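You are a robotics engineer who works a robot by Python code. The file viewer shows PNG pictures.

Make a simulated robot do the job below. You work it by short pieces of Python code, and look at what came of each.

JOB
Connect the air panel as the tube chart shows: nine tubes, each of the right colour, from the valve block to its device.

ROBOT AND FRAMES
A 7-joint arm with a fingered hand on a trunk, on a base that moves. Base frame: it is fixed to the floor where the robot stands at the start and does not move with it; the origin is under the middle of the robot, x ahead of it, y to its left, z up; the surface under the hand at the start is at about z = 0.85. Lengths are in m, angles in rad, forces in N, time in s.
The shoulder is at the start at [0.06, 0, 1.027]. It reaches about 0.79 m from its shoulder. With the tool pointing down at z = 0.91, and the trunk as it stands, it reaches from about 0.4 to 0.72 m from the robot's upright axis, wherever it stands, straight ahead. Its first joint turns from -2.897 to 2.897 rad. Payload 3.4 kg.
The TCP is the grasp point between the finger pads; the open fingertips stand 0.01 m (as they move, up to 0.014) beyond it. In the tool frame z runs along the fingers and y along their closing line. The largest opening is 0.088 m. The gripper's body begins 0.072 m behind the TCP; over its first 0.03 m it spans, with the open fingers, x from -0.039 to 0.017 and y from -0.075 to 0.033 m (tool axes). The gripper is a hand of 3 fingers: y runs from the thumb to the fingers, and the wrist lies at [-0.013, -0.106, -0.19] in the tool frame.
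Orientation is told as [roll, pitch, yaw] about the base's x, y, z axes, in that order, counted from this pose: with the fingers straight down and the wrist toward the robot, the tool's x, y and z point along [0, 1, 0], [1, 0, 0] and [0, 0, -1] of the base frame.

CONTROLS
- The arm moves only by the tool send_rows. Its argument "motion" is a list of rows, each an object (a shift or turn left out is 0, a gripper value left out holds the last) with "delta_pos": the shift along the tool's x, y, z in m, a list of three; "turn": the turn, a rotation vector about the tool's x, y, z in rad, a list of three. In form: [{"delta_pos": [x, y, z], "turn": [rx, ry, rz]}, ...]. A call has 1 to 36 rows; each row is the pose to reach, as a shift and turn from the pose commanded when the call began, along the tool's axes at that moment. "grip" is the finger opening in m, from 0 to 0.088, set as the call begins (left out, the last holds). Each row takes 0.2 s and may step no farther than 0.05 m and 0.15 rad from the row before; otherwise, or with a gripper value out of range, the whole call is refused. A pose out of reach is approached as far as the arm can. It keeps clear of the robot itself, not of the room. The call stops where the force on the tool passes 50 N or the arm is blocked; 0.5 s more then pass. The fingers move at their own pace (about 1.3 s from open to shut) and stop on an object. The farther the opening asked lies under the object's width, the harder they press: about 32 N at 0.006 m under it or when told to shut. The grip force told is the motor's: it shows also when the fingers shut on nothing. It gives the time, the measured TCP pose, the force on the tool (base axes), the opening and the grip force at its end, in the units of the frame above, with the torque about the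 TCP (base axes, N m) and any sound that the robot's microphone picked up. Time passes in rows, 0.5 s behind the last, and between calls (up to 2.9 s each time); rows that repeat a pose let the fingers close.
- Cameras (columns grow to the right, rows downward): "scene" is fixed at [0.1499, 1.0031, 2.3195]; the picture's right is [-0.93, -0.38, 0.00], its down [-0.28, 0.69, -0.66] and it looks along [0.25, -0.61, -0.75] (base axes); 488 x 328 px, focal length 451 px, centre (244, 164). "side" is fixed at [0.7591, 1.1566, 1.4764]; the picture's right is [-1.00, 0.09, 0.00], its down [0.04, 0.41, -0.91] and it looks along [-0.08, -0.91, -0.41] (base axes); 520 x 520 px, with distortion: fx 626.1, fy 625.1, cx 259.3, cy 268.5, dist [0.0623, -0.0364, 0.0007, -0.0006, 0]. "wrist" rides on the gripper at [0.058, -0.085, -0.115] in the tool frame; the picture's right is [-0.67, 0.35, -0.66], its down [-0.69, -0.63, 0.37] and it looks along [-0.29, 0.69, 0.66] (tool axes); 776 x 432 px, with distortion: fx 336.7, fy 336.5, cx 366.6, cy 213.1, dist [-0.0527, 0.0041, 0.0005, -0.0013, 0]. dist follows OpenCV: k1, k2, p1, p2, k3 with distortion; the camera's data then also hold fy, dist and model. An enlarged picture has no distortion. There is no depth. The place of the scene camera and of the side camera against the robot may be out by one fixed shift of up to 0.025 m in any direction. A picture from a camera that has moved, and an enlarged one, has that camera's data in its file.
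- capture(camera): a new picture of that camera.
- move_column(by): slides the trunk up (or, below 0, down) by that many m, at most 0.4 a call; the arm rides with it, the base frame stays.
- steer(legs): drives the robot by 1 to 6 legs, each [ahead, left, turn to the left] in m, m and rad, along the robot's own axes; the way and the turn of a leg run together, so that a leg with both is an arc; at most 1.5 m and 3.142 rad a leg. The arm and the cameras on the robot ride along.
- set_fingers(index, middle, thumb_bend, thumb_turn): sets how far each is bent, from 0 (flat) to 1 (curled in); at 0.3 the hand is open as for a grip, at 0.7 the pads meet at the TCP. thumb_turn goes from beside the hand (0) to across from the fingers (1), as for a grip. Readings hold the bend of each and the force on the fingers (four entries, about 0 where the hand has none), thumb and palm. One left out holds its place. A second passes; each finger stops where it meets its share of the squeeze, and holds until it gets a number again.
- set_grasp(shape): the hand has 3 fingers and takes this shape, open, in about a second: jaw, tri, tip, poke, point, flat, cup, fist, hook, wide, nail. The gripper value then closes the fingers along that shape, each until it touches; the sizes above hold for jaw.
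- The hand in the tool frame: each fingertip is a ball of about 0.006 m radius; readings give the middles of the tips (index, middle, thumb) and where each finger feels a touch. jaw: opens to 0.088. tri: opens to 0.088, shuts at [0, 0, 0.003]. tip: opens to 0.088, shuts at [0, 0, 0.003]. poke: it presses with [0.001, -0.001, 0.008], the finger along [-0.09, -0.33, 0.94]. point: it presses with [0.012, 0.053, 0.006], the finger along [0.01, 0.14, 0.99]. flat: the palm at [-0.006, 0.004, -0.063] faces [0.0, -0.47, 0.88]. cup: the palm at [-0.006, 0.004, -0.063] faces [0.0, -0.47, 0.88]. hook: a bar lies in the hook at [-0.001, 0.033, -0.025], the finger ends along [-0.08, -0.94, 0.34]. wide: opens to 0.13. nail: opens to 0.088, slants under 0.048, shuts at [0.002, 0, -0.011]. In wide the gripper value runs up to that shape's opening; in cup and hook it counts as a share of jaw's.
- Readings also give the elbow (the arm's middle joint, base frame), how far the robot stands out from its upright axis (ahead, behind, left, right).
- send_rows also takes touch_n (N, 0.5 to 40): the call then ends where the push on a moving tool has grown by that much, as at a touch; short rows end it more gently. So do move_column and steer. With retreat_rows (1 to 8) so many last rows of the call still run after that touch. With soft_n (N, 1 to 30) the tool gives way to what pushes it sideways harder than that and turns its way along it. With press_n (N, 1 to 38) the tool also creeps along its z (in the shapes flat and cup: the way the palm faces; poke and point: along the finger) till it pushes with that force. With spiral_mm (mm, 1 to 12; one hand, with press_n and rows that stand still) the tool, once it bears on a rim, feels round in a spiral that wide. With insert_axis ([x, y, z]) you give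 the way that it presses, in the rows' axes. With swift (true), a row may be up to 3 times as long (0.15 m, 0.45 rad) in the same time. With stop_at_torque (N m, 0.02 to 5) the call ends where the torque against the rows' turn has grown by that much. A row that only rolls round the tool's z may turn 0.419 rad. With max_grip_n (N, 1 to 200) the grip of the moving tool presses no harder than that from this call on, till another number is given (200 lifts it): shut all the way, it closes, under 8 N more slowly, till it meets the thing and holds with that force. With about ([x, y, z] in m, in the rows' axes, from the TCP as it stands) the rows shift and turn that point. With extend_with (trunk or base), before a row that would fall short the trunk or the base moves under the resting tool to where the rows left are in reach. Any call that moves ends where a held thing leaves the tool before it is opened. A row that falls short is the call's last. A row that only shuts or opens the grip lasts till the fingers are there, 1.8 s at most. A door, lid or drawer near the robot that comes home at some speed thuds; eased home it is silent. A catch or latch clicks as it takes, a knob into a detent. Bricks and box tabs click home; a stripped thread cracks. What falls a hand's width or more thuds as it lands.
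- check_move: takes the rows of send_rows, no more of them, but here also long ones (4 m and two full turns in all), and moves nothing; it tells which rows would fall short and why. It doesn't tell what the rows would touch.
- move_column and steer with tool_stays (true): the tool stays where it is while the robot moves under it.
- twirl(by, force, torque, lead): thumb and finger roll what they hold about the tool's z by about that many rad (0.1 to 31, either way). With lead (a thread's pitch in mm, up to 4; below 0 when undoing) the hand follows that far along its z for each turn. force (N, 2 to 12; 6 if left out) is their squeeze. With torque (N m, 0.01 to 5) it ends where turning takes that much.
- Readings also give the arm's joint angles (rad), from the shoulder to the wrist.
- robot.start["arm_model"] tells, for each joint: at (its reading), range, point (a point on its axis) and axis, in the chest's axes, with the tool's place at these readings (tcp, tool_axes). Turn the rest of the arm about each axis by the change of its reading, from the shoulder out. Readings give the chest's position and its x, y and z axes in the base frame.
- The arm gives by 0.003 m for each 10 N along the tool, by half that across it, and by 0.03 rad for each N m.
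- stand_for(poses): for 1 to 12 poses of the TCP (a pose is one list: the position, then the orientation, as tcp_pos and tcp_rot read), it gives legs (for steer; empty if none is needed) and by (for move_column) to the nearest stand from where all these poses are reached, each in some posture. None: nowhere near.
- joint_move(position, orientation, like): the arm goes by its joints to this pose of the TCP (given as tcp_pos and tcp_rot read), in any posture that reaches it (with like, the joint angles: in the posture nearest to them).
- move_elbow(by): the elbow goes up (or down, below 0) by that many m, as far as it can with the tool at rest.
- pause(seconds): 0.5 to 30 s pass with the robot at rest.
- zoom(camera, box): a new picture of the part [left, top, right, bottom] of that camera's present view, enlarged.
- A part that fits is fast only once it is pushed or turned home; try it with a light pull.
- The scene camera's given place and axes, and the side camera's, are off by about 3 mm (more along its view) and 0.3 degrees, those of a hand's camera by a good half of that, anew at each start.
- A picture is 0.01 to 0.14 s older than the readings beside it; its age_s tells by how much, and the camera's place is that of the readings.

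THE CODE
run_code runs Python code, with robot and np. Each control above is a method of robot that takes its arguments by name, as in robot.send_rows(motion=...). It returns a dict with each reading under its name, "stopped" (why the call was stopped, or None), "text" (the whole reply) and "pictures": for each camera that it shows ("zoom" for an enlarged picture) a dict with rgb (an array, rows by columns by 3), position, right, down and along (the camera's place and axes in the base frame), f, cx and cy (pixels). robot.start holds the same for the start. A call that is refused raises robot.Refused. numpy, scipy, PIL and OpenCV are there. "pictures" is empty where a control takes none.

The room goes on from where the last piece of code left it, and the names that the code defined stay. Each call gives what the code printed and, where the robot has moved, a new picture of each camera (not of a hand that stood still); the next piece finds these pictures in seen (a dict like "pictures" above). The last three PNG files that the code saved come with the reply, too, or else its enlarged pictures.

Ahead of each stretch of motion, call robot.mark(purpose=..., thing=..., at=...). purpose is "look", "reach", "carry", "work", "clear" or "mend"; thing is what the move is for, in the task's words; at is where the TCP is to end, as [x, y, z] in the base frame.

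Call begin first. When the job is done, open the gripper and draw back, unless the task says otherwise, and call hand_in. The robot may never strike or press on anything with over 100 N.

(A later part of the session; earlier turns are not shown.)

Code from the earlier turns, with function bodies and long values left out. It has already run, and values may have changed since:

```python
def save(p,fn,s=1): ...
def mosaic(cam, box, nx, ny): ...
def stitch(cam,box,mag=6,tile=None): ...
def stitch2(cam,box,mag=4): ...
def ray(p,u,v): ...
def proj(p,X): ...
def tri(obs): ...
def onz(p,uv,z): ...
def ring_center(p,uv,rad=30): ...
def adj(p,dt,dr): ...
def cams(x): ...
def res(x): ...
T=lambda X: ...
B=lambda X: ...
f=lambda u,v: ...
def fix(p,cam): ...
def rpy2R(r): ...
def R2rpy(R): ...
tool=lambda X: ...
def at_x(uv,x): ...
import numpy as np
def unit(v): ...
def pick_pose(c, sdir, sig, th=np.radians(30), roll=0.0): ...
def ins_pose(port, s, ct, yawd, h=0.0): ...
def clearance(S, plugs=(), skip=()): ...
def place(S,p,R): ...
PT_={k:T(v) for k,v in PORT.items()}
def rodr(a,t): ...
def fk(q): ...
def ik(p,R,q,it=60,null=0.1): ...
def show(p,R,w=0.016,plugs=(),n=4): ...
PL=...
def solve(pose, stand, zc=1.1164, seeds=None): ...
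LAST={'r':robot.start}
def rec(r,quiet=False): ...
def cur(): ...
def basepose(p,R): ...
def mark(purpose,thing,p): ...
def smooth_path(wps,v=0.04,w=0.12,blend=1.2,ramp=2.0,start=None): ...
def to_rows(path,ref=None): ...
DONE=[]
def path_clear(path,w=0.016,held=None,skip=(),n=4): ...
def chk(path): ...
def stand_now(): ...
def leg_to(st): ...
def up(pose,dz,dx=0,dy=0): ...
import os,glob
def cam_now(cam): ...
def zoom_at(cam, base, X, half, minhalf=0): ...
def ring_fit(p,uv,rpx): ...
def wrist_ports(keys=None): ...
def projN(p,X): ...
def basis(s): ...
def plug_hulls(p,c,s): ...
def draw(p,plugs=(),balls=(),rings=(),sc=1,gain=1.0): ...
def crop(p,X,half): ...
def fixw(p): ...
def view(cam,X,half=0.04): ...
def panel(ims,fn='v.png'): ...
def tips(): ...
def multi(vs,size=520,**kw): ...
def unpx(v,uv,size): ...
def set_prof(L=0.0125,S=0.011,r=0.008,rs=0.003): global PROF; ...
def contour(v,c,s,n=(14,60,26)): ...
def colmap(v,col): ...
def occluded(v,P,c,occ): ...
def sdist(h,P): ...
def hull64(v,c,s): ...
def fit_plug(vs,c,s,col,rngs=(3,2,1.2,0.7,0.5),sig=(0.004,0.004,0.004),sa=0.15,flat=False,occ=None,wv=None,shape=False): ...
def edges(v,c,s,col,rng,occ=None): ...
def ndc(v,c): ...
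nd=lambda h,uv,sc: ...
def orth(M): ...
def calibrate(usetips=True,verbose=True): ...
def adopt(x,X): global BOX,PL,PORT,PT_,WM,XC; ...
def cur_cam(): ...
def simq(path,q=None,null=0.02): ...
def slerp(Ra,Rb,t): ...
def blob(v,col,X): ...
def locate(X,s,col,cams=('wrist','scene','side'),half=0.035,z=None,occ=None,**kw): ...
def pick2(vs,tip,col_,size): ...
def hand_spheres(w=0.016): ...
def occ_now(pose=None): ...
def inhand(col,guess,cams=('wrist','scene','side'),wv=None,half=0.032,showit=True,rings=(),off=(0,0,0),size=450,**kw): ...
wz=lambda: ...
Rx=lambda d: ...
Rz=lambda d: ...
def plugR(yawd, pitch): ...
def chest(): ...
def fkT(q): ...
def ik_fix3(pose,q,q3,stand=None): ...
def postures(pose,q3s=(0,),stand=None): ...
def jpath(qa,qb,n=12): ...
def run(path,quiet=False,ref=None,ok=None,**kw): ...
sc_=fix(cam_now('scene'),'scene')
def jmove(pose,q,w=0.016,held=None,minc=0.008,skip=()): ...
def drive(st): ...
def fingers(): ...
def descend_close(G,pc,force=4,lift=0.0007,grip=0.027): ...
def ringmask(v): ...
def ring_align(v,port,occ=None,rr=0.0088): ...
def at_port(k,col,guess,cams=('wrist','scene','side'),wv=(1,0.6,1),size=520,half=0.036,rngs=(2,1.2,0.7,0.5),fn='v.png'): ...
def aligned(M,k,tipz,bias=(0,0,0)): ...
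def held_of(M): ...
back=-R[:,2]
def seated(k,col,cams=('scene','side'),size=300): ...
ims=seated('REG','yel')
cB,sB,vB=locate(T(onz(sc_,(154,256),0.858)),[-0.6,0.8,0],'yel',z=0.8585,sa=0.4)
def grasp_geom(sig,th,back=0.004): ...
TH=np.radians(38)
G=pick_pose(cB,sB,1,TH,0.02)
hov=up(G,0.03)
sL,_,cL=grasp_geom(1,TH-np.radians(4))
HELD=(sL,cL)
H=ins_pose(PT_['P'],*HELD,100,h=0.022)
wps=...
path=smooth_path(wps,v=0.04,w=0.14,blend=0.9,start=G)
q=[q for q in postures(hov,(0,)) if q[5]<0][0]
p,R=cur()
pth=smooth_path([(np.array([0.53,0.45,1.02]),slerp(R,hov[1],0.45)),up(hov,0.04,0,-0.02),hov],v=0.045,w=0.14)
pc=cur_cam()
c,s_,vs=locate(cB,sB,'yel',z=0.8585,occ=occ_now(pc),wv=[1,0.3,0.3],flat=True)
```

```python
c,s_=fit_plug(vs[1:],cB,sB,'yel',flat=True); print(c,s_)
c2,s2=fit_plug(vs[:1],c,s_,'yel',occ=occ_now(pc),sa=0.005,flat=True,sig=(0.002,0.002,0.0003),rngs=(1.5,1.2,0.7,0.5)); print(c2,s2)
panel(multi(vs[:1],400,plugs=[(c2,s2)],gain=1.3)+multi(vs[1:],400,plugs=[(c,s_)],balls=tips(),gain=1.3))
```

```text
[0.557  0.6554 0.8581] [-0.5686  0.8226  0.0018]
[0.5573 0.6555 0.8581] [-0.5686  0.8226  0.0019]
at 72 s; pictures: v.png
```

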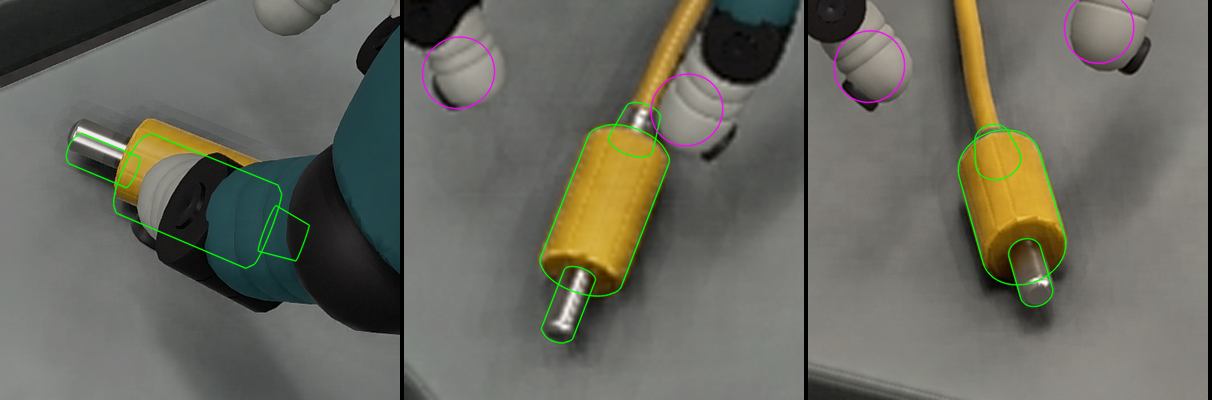

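```python
s_[2]=0; c=c+0.0018*unit(pc[1][:,1]*[1,1,0]); c[2]=0.8585; PK=(c,unit(s_)); G=pick_pose(*PK,1,TH,0.02)
r=descend_close(G,pc)
sL,_,cL=grasp_geom(1,TH)
h0,w0,im0=inhand('yel',(sL,cL),wv=[1,0.5,0.5]); WZ=[wz()]; panel(im0,'a.png')
assert 0.006<LAST['r']['gripper_width']<0.013
def held_pred(h,dth=-4):
    th=np.arctan2(h[0][2],abs(h[0][0]))+np.radians(dth); s=np.array([np.sign(h[0][0])*np.cos(th),0,np.sin(th)]); pv=np.array([0,h[1][1],0.003]); s0=unit([h[0][0],0,h[0][2]])
    return s,h[1]+((h[1]-pv)@s0)*(s-s0)
HELD=held_pred(h0); p,R=cur()
H=ins_pose(PT_['P'],*HELD,100,h=0.021)
wps=[(p+[0,-0.015,0.06],slerp(R,H[1],0.1)),(np.array([0.55,0.44,1.02]),slerp(R,H[1],0.55)),(np.array([0.575,0.28,1.0]),slerp(R,H[1],0.93)),up(H,0.03),H]
path=smooth_path(wps,v=0.04,w=0.14,blend=0.9); print(len(path),path_clear(path[1:],0.01,HELD)); chk(path)
mark('carry','yellow tube to VALVE P',ins_pose(PT_['P'],*HELD,100)[0])
r=run(path); fingers(); WZ.append(wz())
M=at_port('P','yel',HELD,rngs=(3,2,1.2,0.7,0.5),fn='b.png')
```

```text
t 75.1 stop stopped in row 13: the force on the tool changed by as much as was asked; the commanded pose now lies on the row's line, as far along as the tool got | tcp [0.5587 0.6484 0.8603] F [1.1 0.4 0.8] w 0.0284 gf 0.1 | chest z 1.1171 q [-0.62  0.96  0.05  1.59 -1.19 -0.49  1.6 ]
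   err mm [-3.7 -3.2  5.2] mrad [-1.1  6.5 -6. ]
   tips [[0.0009, 0.02, 0.0026], [0.0, -0.0203, 0.0016]] touch [None, None, [-0.0033, -0.0215, 0.0089]] [0.0, 0.0, 0.0, 0.1, 0.4, 0.0]
   at [-0.0013 -0.0024 -0.    ]
t 76.7 stop None | tcp [0.5605 0.6499 0.8615] F [-0.1 -0.3  0.4] w 0.0111 gf 3.5 | chest z 1.1171 q [-0.62  0.96  0.05  1.59 -1.19 -0.49  1.6 ]
   err mm [1.8 1.5 0.5] mrad [ 1.1 -1.7 -0. ]
   tips [[0.0004, 0.0107, 0.0027], [-0.0009, -0.0117, 0.003]] touch [[0.0001, 0.0072, 0.0029], None, [0.001, -0.0085, 0.003]] [3.5, 0.0, 0.1, 0.0, 3.4, 0.0]
in hand: s [ 0.7699 -0.0345  0.6372] c [ 0.005  -0.0012  0.0053] theta 39.6 yaw -2.0 along 5.4 depth -1.4
17 [('valve', (0.01, 'tip', 15)), ('table', (0.037, 'tip', 0)), ('plate', (0.0466, 'tip', 15)), ('tamp', (0.0545, 'tip', 15))]
every row is in reach
fingertips at the last pose, as now bent (base frame): [[0.648, -0.028, 0.93], [0.612, -0.033, 0.964], [0.643, -0.05, 0.931]]
t 80.6 stop None | tcp [0.6008 0.2313 0.934 ] F [-1.1 -0.9 -0.7] w 0.0086 gf 3.1 | chest z 1.117 q [-0.09  0.55 -0.49  2.28 -1.4  -1.25 -0.71]
   err mm [ 1.3 -4.4  0. ] mrad [ 1.6 -3.5  5.4]
   tips [[0.0013, 0.0115, 0.0037], [-0.0009, -0.0117, 0.003]] touch [[-0.0006, 0.0065, 0.0033], None, [0.0006, -0.0075, 0.0033]] [3.3, 0.1, 0.1, 0.0, 3.3, 0.0]
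   ring wrist ([0.58, -2.24], 72);   ring scene ([0.2, -0.13], 37);   ring side ([0.08, 0.04], 72);
   tip-port mm [ 4.2 -2.9  9.6] axis [ 0.036 -0.06  -0.998] theta 36.8 yaw -4.0 c in tool [ 3.6 -1.7  8.4]
at 81 s; pictures: scene, wrist, side, a.png, b.png
```

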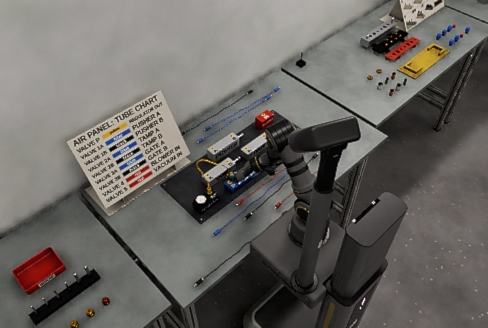

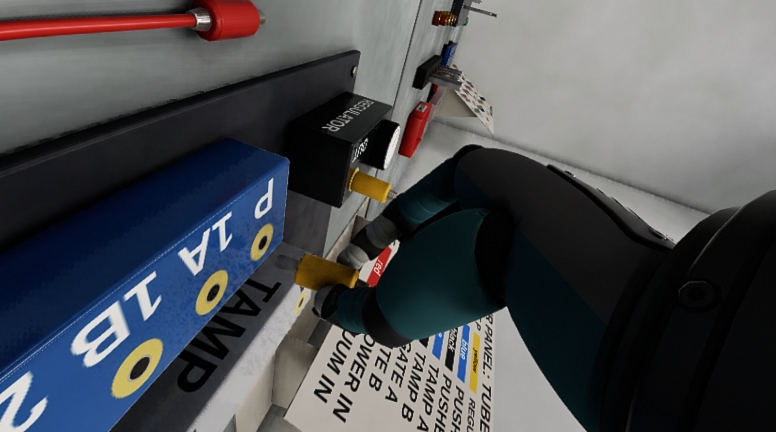

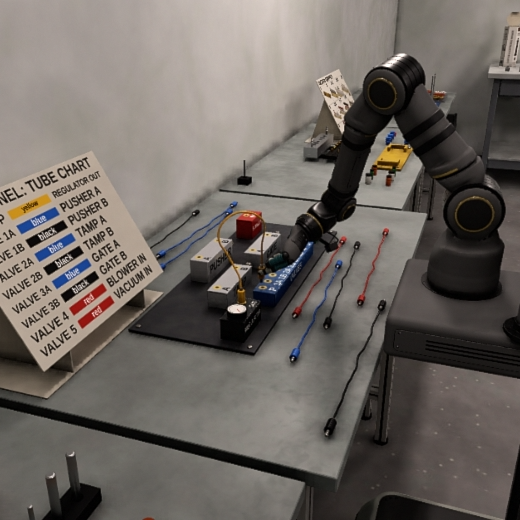

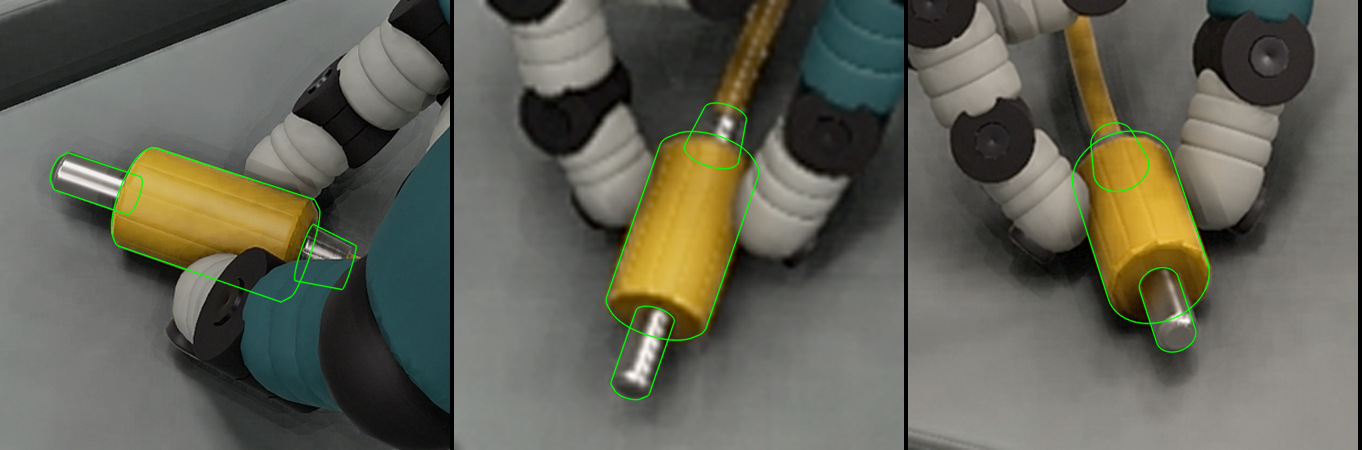

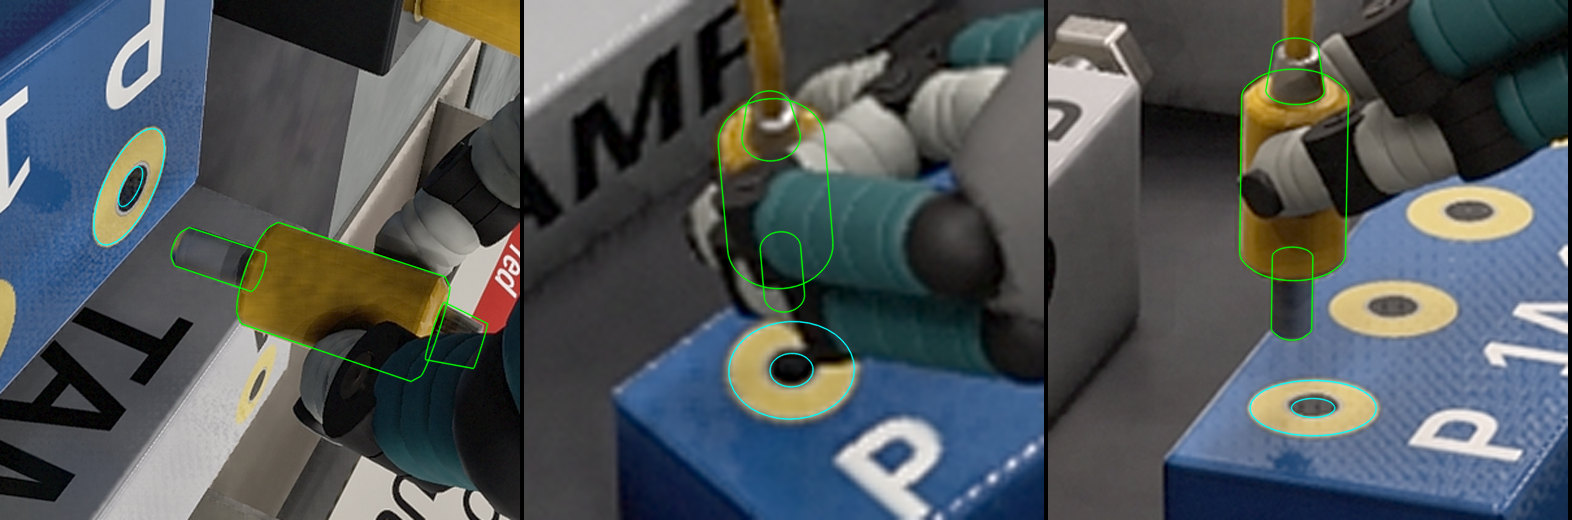

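```python
for f_ in('a.png','b.png'): os.remove(f_)
def centre(M,k,col,tipz=0.002,**kw):
    A=aligned(M,k,tipz); pc=M[0]; A1=aligned(M,k,tipz+0.002)
    r=run([((pc[0]+A1[0])/2,slerp(pc[1],A[1],0.55)),A1,A],ref=pc); fingers()
    return at_port(k,col,held_of(M),**kw)
M=centre(M,'P','yel')
```

```text
t 82.8 stop None | tcp [0.5979 0.2352 0.9289] F [-0.3  0.3  1.1] w 0.0084 gf 3.1 | chest z 1.117 q [-0.07  0.59 -0.48  2.26 -1.4  -1.29 -0.68]
   err mm [1.9 0.1 1.1] mrad [-7.2 -2.  -0.4]
   tips [[0.0013, 0.0115, 0.0037], [0.0013, -0.0122, 0.003]] touch [[0.0007, 0.0063, 0.0027], None, [0.0008, -0.0067, 0.0039]] [3.4, 0.0, 0.0, 0.1, 3.3, 0.0]
   ring wrist ([0.07, -1.13], 72);   ring scene ([-0.12, 0.09], 19);   ring side ([0.09, 0.06], 66);
   tip-port mm [-0.2  2.2  2.6] axis [ 0.002  0.025 -1.   ] theta 37.2 yaw -2.3 c in tool [ 4.4 -0.8  7.7]
at 83 s; pictures: scene, wrist, side, v.png
```

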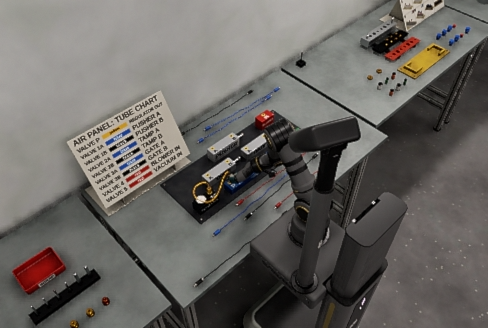

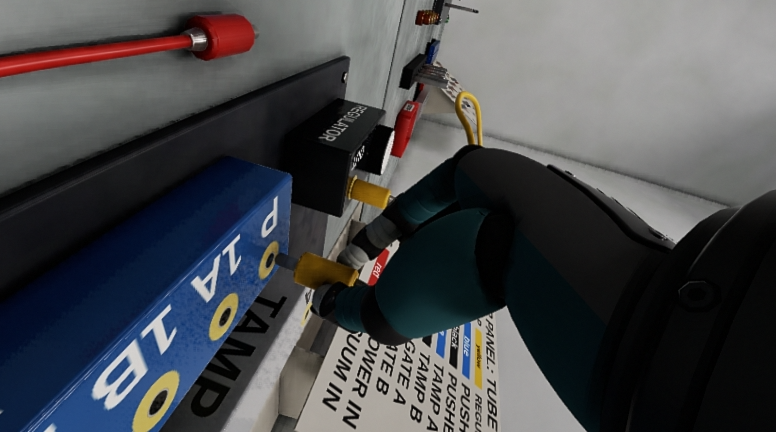

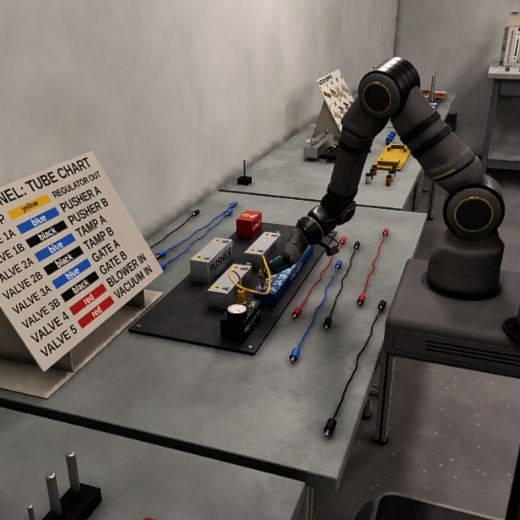

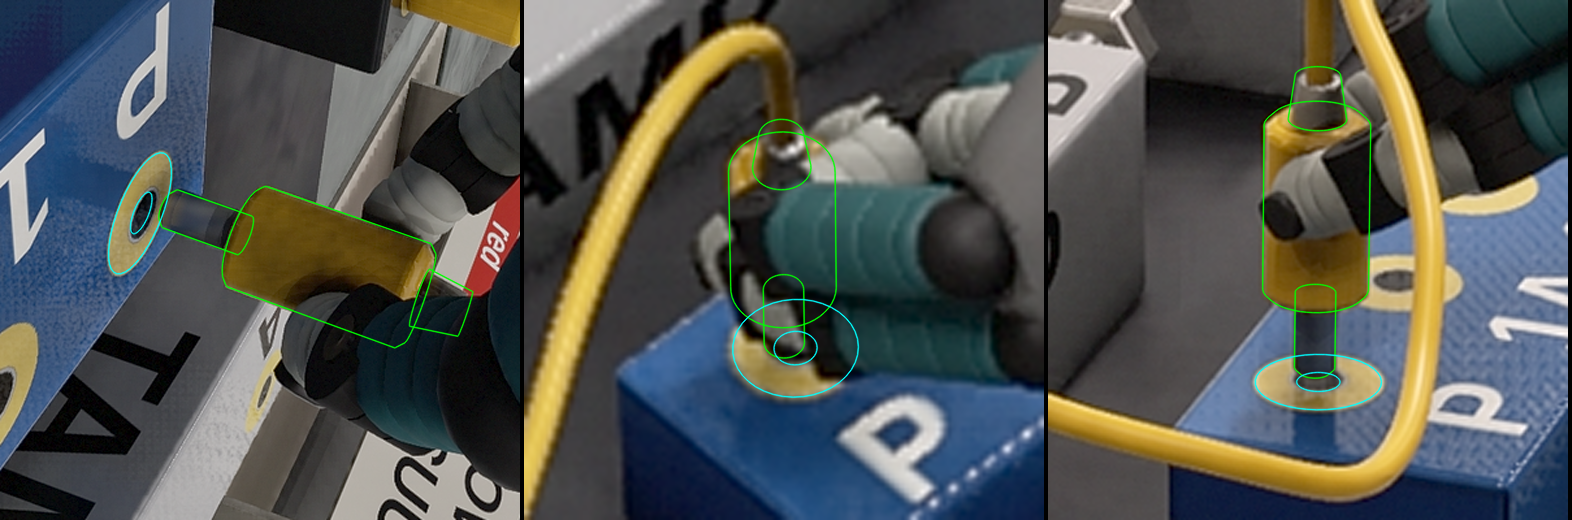

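```python
def enter(M,k,col,gain=0.9,**kw):
    (p,R),c,s=M; pc=M[0]; d=PT_[k]-(c+s*0.025); h=-d[2]; d[:2]*=gain
    zs=([min(h,0.0015)] if np.linalg.norm(d[:2])>0.0008 else [])+[0.0003,-0.002,-0.004,-0.0055]
    r=run([(p+d+[0,0,dz],R) for dz in zs],ref=pc,touch_n=3); fingers()
    return at_port(k,col,held_of(M),**kw)
mark('work','yellow tube into VALVE P',PT_['P']+[0,0,0.016])
M=enter(M,'P','yel')
```

```text
t 84.6 stop stopped in row 5: the force on the tool changed by as much as was asked; the commanded pose now lies on the row's line, as far along as the tool got | tcp [0.597  0.2336 0.9209] F [ 0.9 -0.6  1.1] w 0.01 gf 2.9 | chest z 1.1169 q [-0.06  0.61 -0.47  2.26 -1.39 -1.3  -0.7 ]
   err mm [-0.2 -0.4  0.4] mrad [-4.5  0.9  3.3]
   tips [[0.0013, 0.0115, 0.0037], [0.0, -0.0119, 0.002]] touch [[0.0002, 0.0069, 0.0041], None, [0.0001, -0.0067, 0.0033]] [3.5, 0.0, 0.0, 0.1, 3.3, 0.0]
   ring wrist ([0.1, -2.6], 66);   ring scene None;   ring side ([-0.03, -0.01], 66);
   tip-port mm [ 0.1 -0.1 -3.5] axis [ 0.021 -0.005 -1.   ] theta 37.8 yaw -4.0 c in tool [ 2.5 -2.   7.6]
at 85 s; pictures: scene, wrist, side, v.png
```

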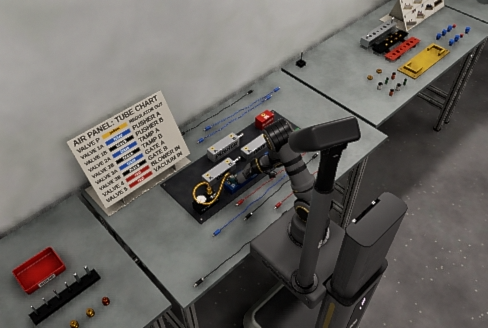

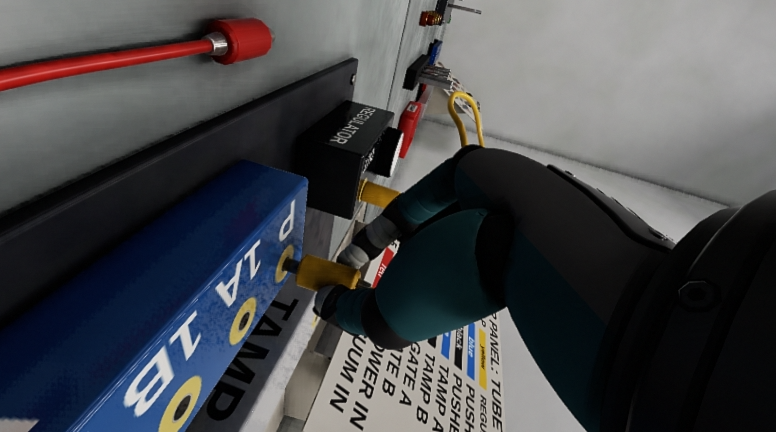

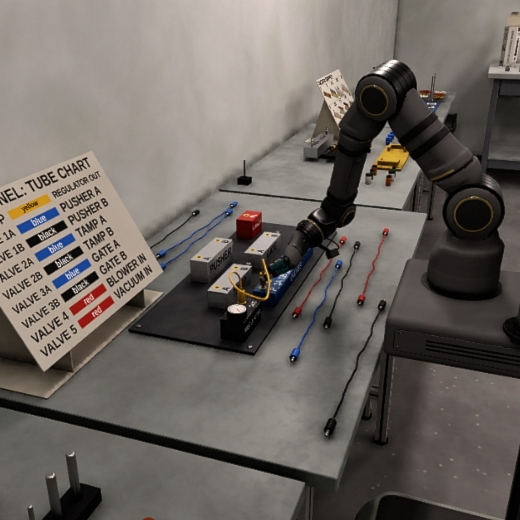

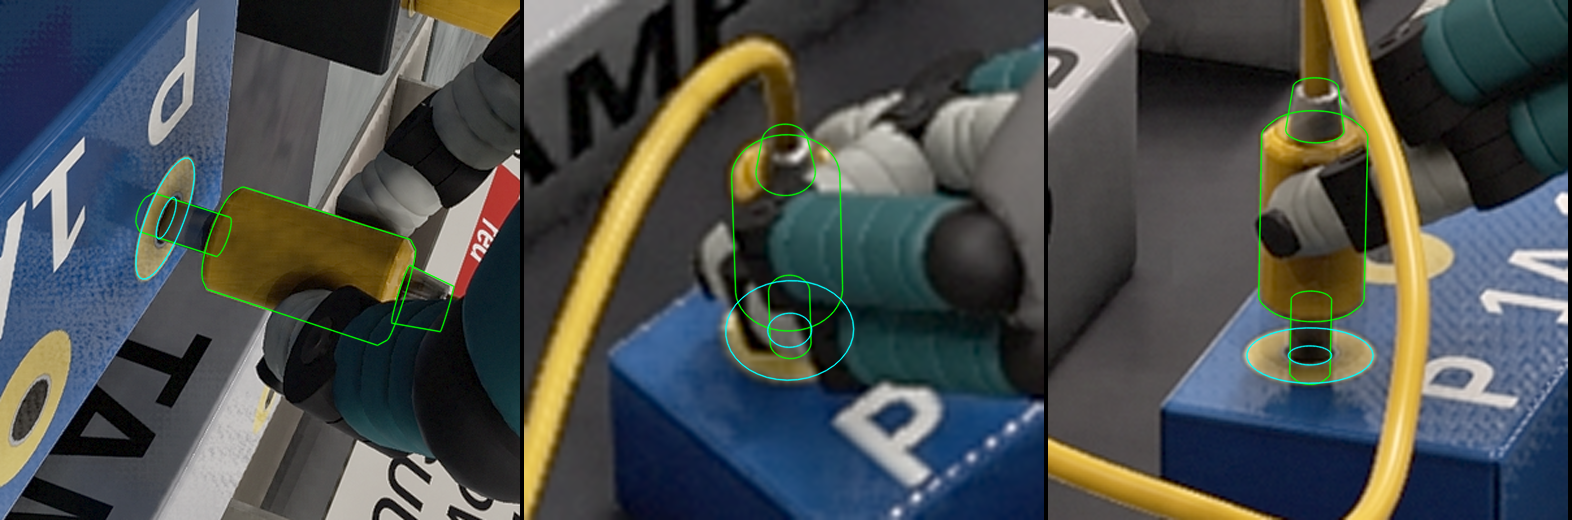

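```python
def push(M,k,col,deep=0.0105,grip=24,pull=0.0105,**kw):
    (p,R),c,s=M; pc=M[0]; left=(c+s*0.025)[2]-PT_[k][2]+0.012; D=left+deep
    lat=-(c-PT_[k])*[1,1,0]*0.8
    path=[(p+lat*min(1,2*f)+[0,0,-D*f],R) for f in(0.12,0.4,0.7,0.93,1.0,1.0)]
    if pull: path+=[(p+lat+[0,0,-D+pull*f],R) for f in(0.55,1.0)]
    r=run(path,ref=pc,max_grip_n=grip); fingers(); print('  ',r['text'].split('\n')[-1][:200])
    pc=cur_cam(); g=(held_of(M)[0],pc[1].T@(PT_[k]+[0,0,0.013]-pc[0]))
    return r,at_port(k,col,g,rngs=(3,2,1.2,0.7,0.5),**kw)
r,M2=push(M,'P','yel')
```

```text
t 87.2 stop None | tcp [0.5986 0.235  0.9114] F [-0.3 -2.4  1. ] w 0.0074 gf 24.2 | chest z 1.117 q [-0.05  0.65 -0.45  2.24 -1.37 -1.3  -0.72]
   err mm [ 2.9 -0.5 -1. ] mrad [-1.3  2.8 -0.5]
   tips [[0.0018, 0.0105, 0.0023], [-0.0001, -0.011, 0.003]] touch [[0.0005, 0.0071, 0.0035], None, [0.0005, -0.0069, 0.0033]] [22.3, 0.0, 0.0, 0.0, 22.5, 0.1]
   heard: snap
   ring wrist ([-0.84, -2.05], 50);   ring scene None;   ring side ([0.09, 0.09], 52);
   tip-port mm [ -0.1  -0.2 -11.7] axis [-0.015 -0.017 -1.   ] theta 35.7 yaw -4.4 c in tool [ 0.9 -1.6  5.9]
at 87 s; pictures: scene, wrist, side, v.png
```

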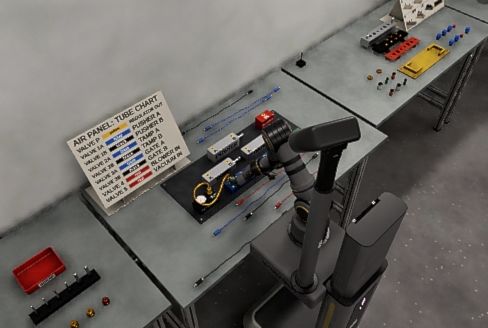

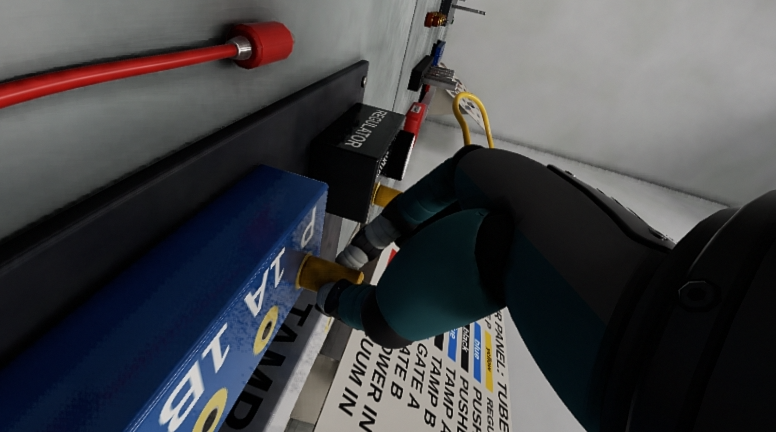

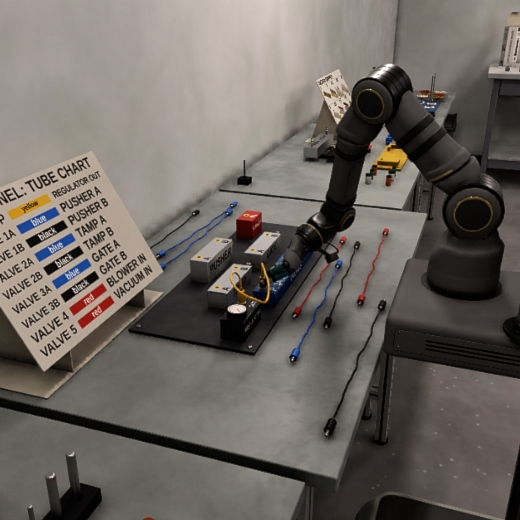

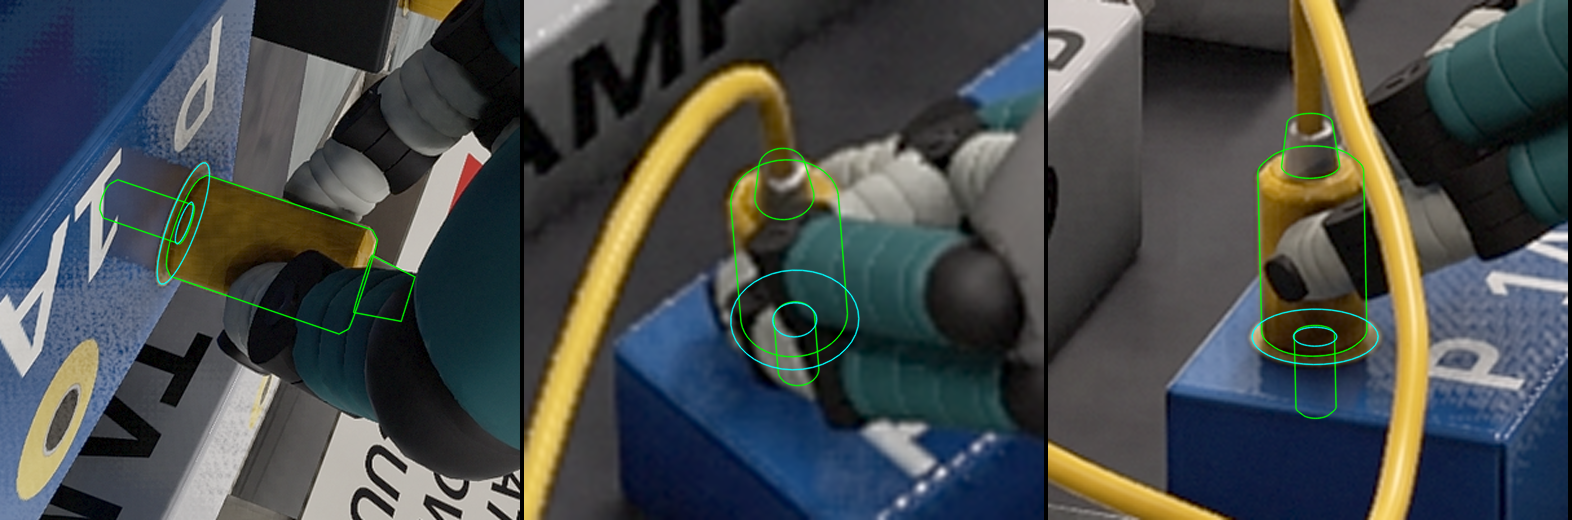

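```python
p,R=cur(); r=run([(p+[0,0,0.0025],R)])
def release(thing,to,grip=0.027,back=0.022,v=0.035):
    p,R=cur(); b=unit(-R[:,2]*[1,1,0.6]); mark('clear',thing,to[-1][0])
    a=(p+b*0.007+[0,0,0.001],R)
    path=[(p+b*0.001,R),a]+smooth_path([(p+b*back+[0,0,0.015],R)]+to,v=v,w=0.14,start=a,ramp=1.5,blend=0.6)
    print(len(path),path_clear(path[3:],grip))
    return run(path,grip=grip)
p,R=cur()
r=release('yellow tube',[(np.array([0.60,0.17,1.02]),slerp(R,pick_pose([0,0,0],[0,-1,0],-1,TH)[1],0.12))]); DONE.append('P')
ims=seated('P','yel')
panel(ims+multi([view('scene',[0.62,0.3,0.93],0.16),view('side',[0.62,0.3,0.93],0.16)],480))
```

```text
t 87.9 stop None | tcp [0.5989 0.2353 0.9129] F [-0.9 -2.8 -4.4] w 0.0074 gf 23.5 | chest z 1.1169 q [-0.05  0.64 -0.45  2.24 -1.38 -1.3  -0.72]
   err mm [ 0.3  0.3 -1. ] mrad [-3.  -0.5  2. ]
8 [('valve', (0.0457, 'tip', 0)), ('tamp', (0.077, 'tip', 0)), ('reg', (0.0773, 'index', 0)), ('plate', (0.0823, 'tip', 0))]
t 89.9 stop None | tcp [0.5996 0.1655 1.0213] F [-0.4  0.2  0.3] w 0.0271 gf 0.1 | chest z 1.117 q [-0.04  0.25 -0.63  2.28 -1.61 -1.18 -0.31]
   err mm [-0.4 -4.5  1.3] mrad [ 9.7  4.2 -2. ]
P centre-seat mm [ 0.4 -0.5  0.2] [ 0.   -0.02 -1.  ]
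at 90 s; pictures: scene, wrist, side, v.png
```

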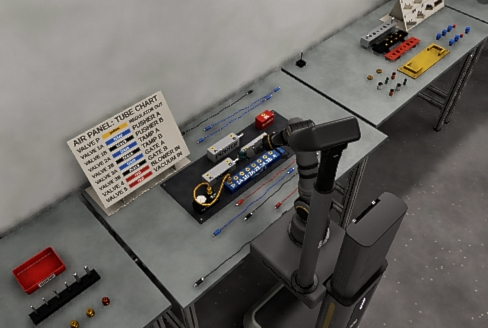

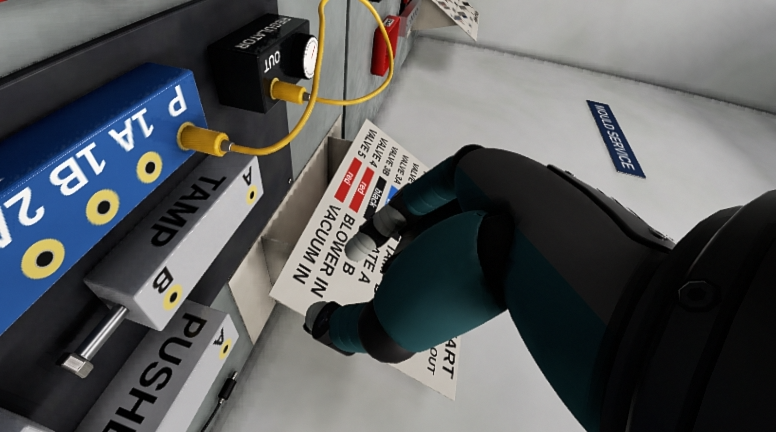

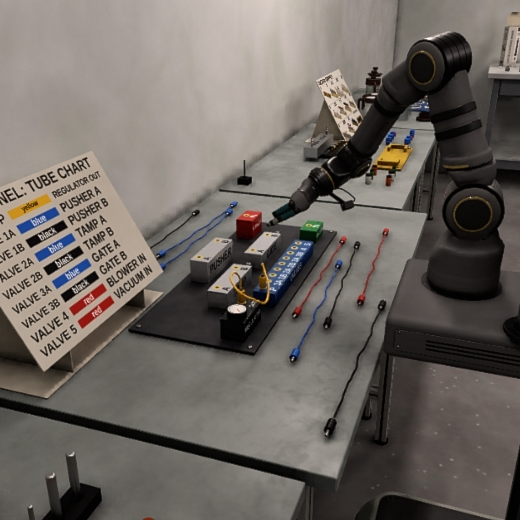

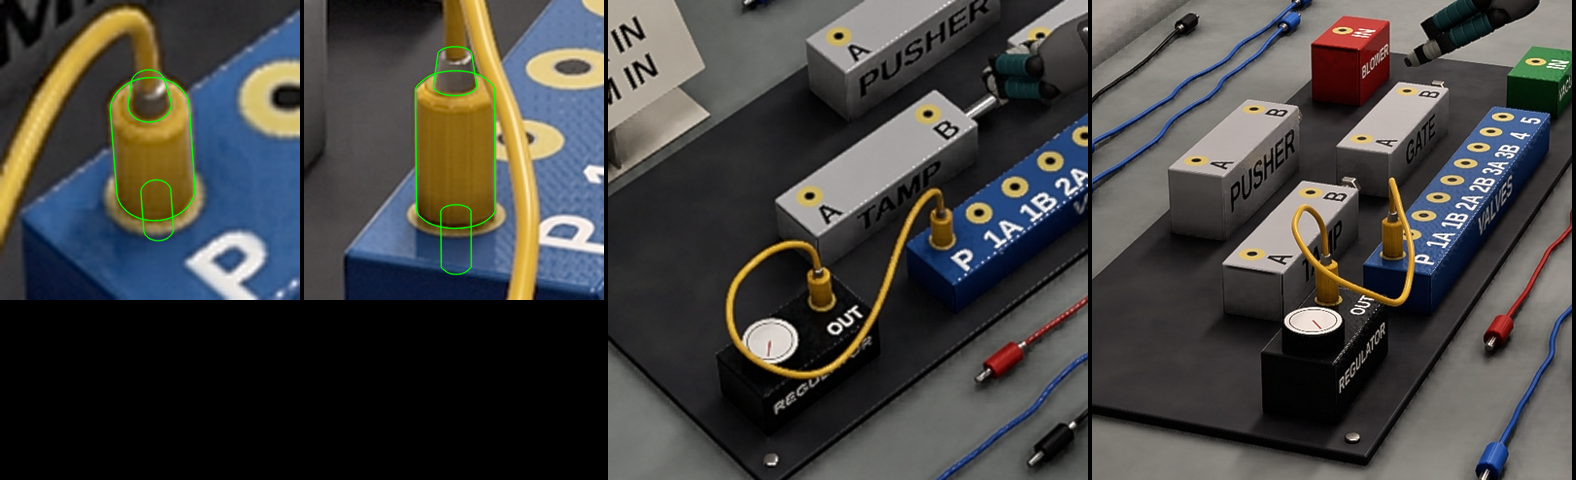

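```python
def loc2(X,s,col,cams=('scene','side'),sa=0.2,flat=True,**kw):
    X=np.array([X[0],X[1],0.8585]) if len(X)==2 else np.array(X,float)
    vs=[view(cm,X,0.032) for cm in cams]
    c,s=fit_plug(vs,X,s,col,flat=flat,sa=sa,sig=(0.004,0.004,0.001 if flat else 0.004),occ=occ_now(),**kw); print('plug',c,s); return c,s,vs
cR_,sR_,v1=loc2(PL['blue3'][1],[0,-1,0],'blue'); cL_,sL_,v2=loc2(PL['blue3'][0],[0,1,0],'blue')
panel(multi(v1,300,plugs=[(cR_,sR_)])+multi(v2,300,plugs=[(cL_,sL_)]))
THR=np.radians(35); THL=np.radians(38)
GR=pick_pose([*cR_[:2],0.8585],sR_*[1,1,0],-1,THR,0.02); GL=pick_pose([*cL_[:2],0.8585],sL_*[1,1,0],1,THL,0.02)
hR=grasp_geom(-1,THR-0.05)[::2]; hL=grasp_geom(1,THL-0.05)[::2]
st=(0.235,-0.12,0)
for nm,ps in(('R',GR),('PA',ins_pose(PT_['PA'],*hR,10)),('L',GL),('1A',ins_pose(PT_['1A'],*hL,110))):
    print(nm,show(*ps,0.02,[(j,PT_[j]) for j in DONE+['PA']*(nm=='L')],3),[q.round(2).tolist() for q in postures(ps,(0,),st)])
```

```text
plug [ 0.9075 -0.3617  0.8584] [-0.0288 -0.9996 -0.0023]
plug [0.9338 0.0717 0.8583] [0.0452 0.999  0.002 ]
R [('table', np.float64(0.0015), 'tip'), ('blow', np.float64(0.0371), 'camera'), ('plate', np.float64(0.0465), 'camera')] [[0.26, 1.19, 0.0, 1.02, -1.28, 0.32, 0.69], [0.26, 1.19, 0.0, 1.02, 1.86, -0.32, -2.45]]
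PA [('push', np.float64(0.0107), 'tip'), ('rodP', np.float64(0.0579), 'flange'), ('tamp', np.float64(0.0623), 'tip')] [[-0.26, 0.86, 0.0, 1.69, 2.03, 0.77, -1.34], [-0.26, 0.86, 0.0, 1.69, -1.12, -0.77, 1.8]]
L [('table', np.float64(0.0009), 'tip'), ('blow', np.float64(0.0542), 'wrist'), ('wall', np.float64(0.0554), 'index')] [[-0.12, 1.27, 0.0, 0.94, 1.37, 0.4, -0.79], [-0.12, 1.27, 0.0, 0.94, -1.77, -0.4, 2.36]]
1A [('plugP', np.float64(0.0052), 'tip'), ('valve', np.float64(0.0114), 'tip'), ('tamp', np.float64(0.0477), 'tip')] [[-0.71, 0.52, 0.0, 2.39, -0.45, -0.88, -1.06]]
at 90 s; pictures: v.png
```

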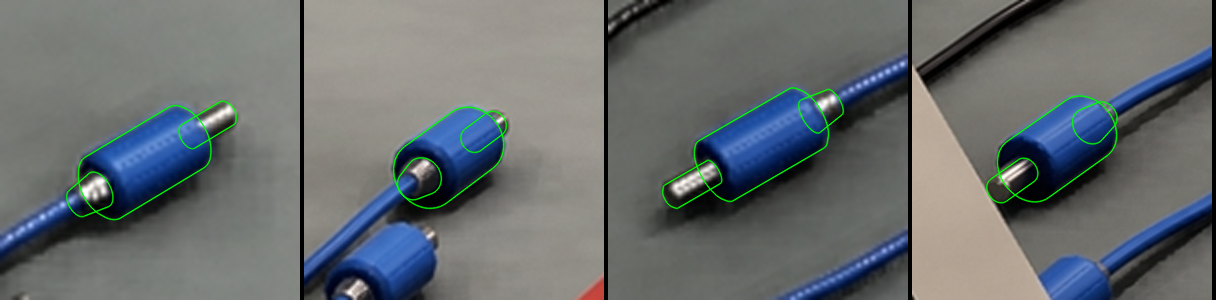

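```python
mark('reach','blue tube, right plug',GR[0])
drive((0.235,-0.12,0))
hov=up(GR,0.025); qs=[q for q in postures(hov,(-0.3,0,0.3)) if q[5]>0]; print(qs)
q=[q for q in qs if abs(q[2]-0.3)<0.01][0]
for p_,R_ in jpath(np.array(LAST['r']['joint angles']),q,6): print(p_)
jmove(hov,q,w=0.027)
def refine(c,s,col):
    pc=cur_cam(); v=view('wrist',c,0.032); occ=occ_now(pc)
    c2,s2=fit_plug([v],c,s,col,occ=occ,sa=0.01,flat=True,sig=(0.003,0.003,0.0003),rngs=(3.5,2.5,1.5,1.0,0.6)); print('wrist shift mm',((c2-c)*1e3).round(1))
    return pc,c2,multi([v],420,plugs=[(c2,s2)],gain=1.4)+multi([view(cm,c+[0,0,0.012],0.04) for cm in('scene','side')],420,plugs=[(c,s)],balls=tips()[::2],gain=1.4)
pc,c2,ims=refine(cR_,sR_,'blue'); panel(ims)
```

```text
t 92.2 stop None | tcp [ 0.6935 -0.1686  1.0198] F [-0.4  0.4 -0.6] w 0.0271 gf 0.0 | chest z 1.1171 q [-0.04  0.25 -0.62  2.28 -1.61 -1.19 -0.31]
stand [ 0.2349 -0.1183  0.0028]
[array([ 0.1043,  1.1528, -0.3   ,  1.0504, -0.6797,  0.229 ,  0.319 ]), array([ 0.2667,  1.1305,  0.    ,  1.0503, -1.1877,  0.3317,  0.5918]), array([ 0.429 ,  1.1528,  0.3   ,  1.0504, -1.5016,  0.455 ,  0.6658])]
[ 0.7505 -0.2069  0.9833]
[ 0.803  -0.2395  0.9548]
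[ 0.85   -0.2657  0.9327]
[ 0.8868 -0.2903  0.9156]
[ 0.9078 -0.3194  0.9013]
[ 0.9081 -0.3564  0.8863]
jmove [ 0.43  1.15  0.3   1.05 -1.5   0.45  0.67] [('table', (0.0264, 'tip', 14)), ('blow', (0.0442, 'camera', 13)), ('plate', (0.0715, 'camera', 14))]
t 95.0 stop None | tcp [ 0.9098 -0.357   0.8873] F [-0.9  0.1  0.5] w 0.0271 gf 0.0 | chest z 1.1151 q [ 0.43  1.16  0.31  1.04 -1.51  0.46  0.66]
   err mm [ 1.7 -0.5  1. ]
wrist shift mm [-0.6  2.  -0.1]
at 95 s; pictures: scene, wrist, side, v.png
```

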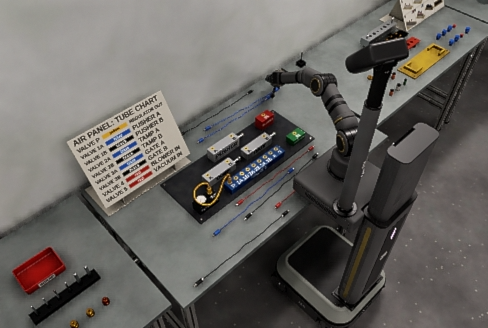

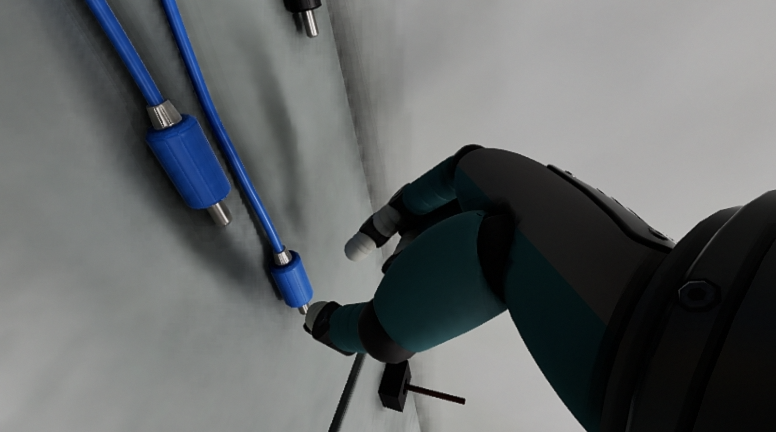

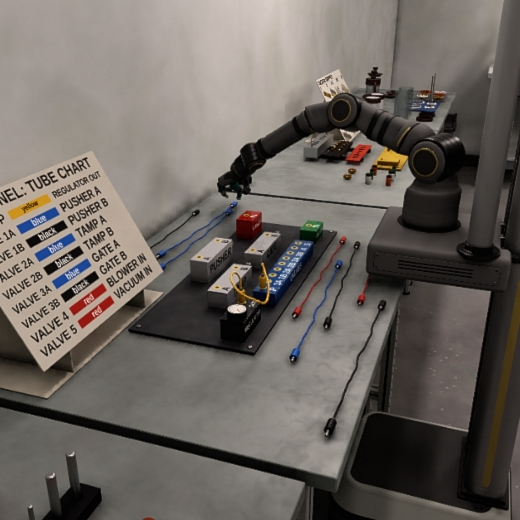

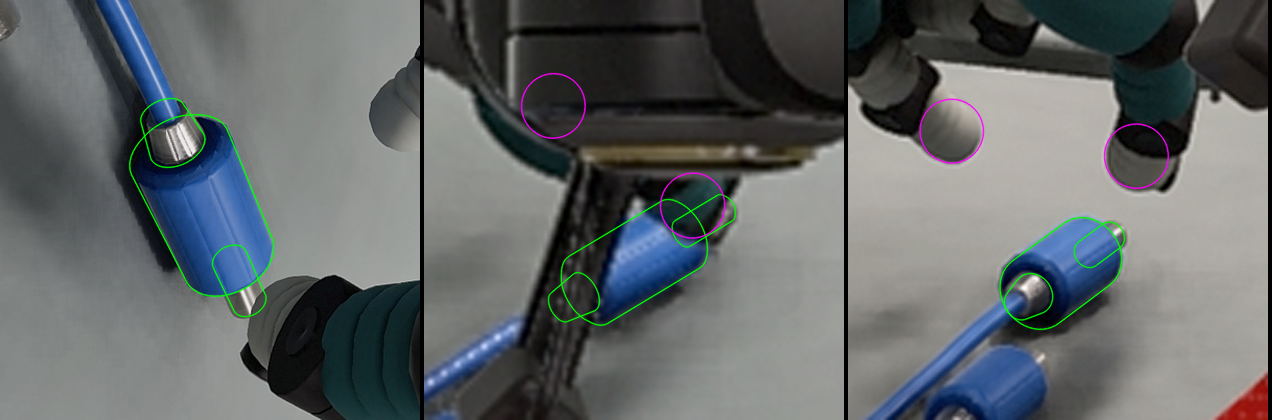

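```python
c=(cR_+c2)/2; c[2]=0.8585; G=pick_pose(c,sR_*[1,1,0],-1,THR,0.02)
r=descend_close(G,pc)
h0,w0,im0=inhand('blue',grasp_geom(-1,THR)[::2],cams=('wrist','side'),wv=[1,0.7]); panel(im0)
HELD=held_pred(h0,-2); p,R=cur()
H=ins_pose(PT_['PA'],*HELD,-25,h=0.028)
lift=(p+[-0.03,0.05,0.13],slerp(R,H[1],0.05)); pl=smooth_path([(p+[0,0.005,0.04],R),lift],v=0.04,blend=0.6,ramp=1.5); ql=simq(pl)[-1,:7]; print(len(pl),ql.round(2))
for q in postures(H,(-0.3,0,0.3)):
    jp=jpath(ql,q,8); print(q.round(2),path_clear(jp,0.01,HELD,n=2))
q=[q for q in postures(H,(0,)) if q[5]<0][0]
for p_,R_ in jpath(ql,q,8): print(p_,R_@HELD[0])
```

```text
t 98.0 stop stopped in row 13: the force on the tool changed by as much as was asked; the commanded pose now lies on the row's line, as far along as the tool got | tcp [ 0.906  -0.3548  0.8596] F [ 0.6 -0.3  0.4] w 0.0272 gf 0.1 | chest z 1.1151 q [ 0.4   1.21  0.27  1.02 -1.53  0.44  0.71]
   err mm [-1.8  0.6  3.8] mrad [0.1 9.  2.5]
   tips [[-0.0002, 0.0185, 0.0034], [0.0003, -0.0199, 0.0022]] touch None [0.1, 0.1, 0.1, 0.0, 0.0, 0.0]
   at [-0.0003  0.0018 -0.0005]
t 99.5 stop None | tcp [ 0.9075 -0.3544  0.8608] F [-0.1  0.3 -0.3] w 0.0108 gf 3.4 | chest z 1.1151 q [ 0.4   1.21  0.27  1.02 -1.54  0.44  0.71]
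   err mm [1.4 0.4 0.5] mrad [0. 0. 0.]
   tips [[0.0004, 0.0102, 0.0034], [0.0001, -0.0133, 0.0018]] touch [[0.0018, 0.0068, 0.0028], None, [0.0, -0.0082, 0.0031]] [4.4, 0.0, 0.0, 0.0, 4.4, 0.0]
in hand: s [-0.8124 -0.0069  0.5831] c [-0.0034 -0.0011  0.006 ] theta 35.7 yaw -0.4 along 4.5 depth 0.4
6 [ 0.44  0.76  0.35  1.37 -1.24  0.52  0.56]
[-0.79  0.65 -0.3   1.99  0.11 -0.57  1.33] [('push', (-0.0006, 'tip', 6)), ('plate', (0.0399, 'tip', 4))]
[-0.52  0.62  0.    1.99  0.2  -0.59  1.07] [('push', (0.0087, 'tip', 6)), ('plate', (0.0561, 'tip', 4))]
[-0.25  0.65  0.3   1.99  0.28 -0.62  0.84] [('push', (0.0164, 'tip', 6)), ('table', (0.0674, 'tip', 3))]
[-0.25  0.65  0.3   1.99 -2.86  0.62 -2.31] [('push', (0.0172, 'tip', 7)), ('blow', (0.0724, 'palm', 3))]
[ 0.8844 -0.2095  0.9635] [ 0.0214 -0.9602 -0.2784]
[ 0.8799 -0.1203  0.9461] [ 0.0556 -0.8742 -0.4824]
[ 0.8676 -0.0402  0.9374] [ 0.0624 -0.7517 -0.6566]
[0.8507 0.0282 0.9356] [ 0.0486 -0.6055 -0.7943]
[0.832  0.0838 0.9386] [ 0.0244 -0.4476 -0.8939]
[0.8132 0.126  0.9448] [ 0.0014 -0.2884 -0.9575]
[0.7953 0.1547 0.9525] [-0.0095 -0.1367 -0.9906]
[0.7782 0.1705 0.961 ] [-0.  0. -1.]
at 100 s; pictures: scene, wrist, side, v.png
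```

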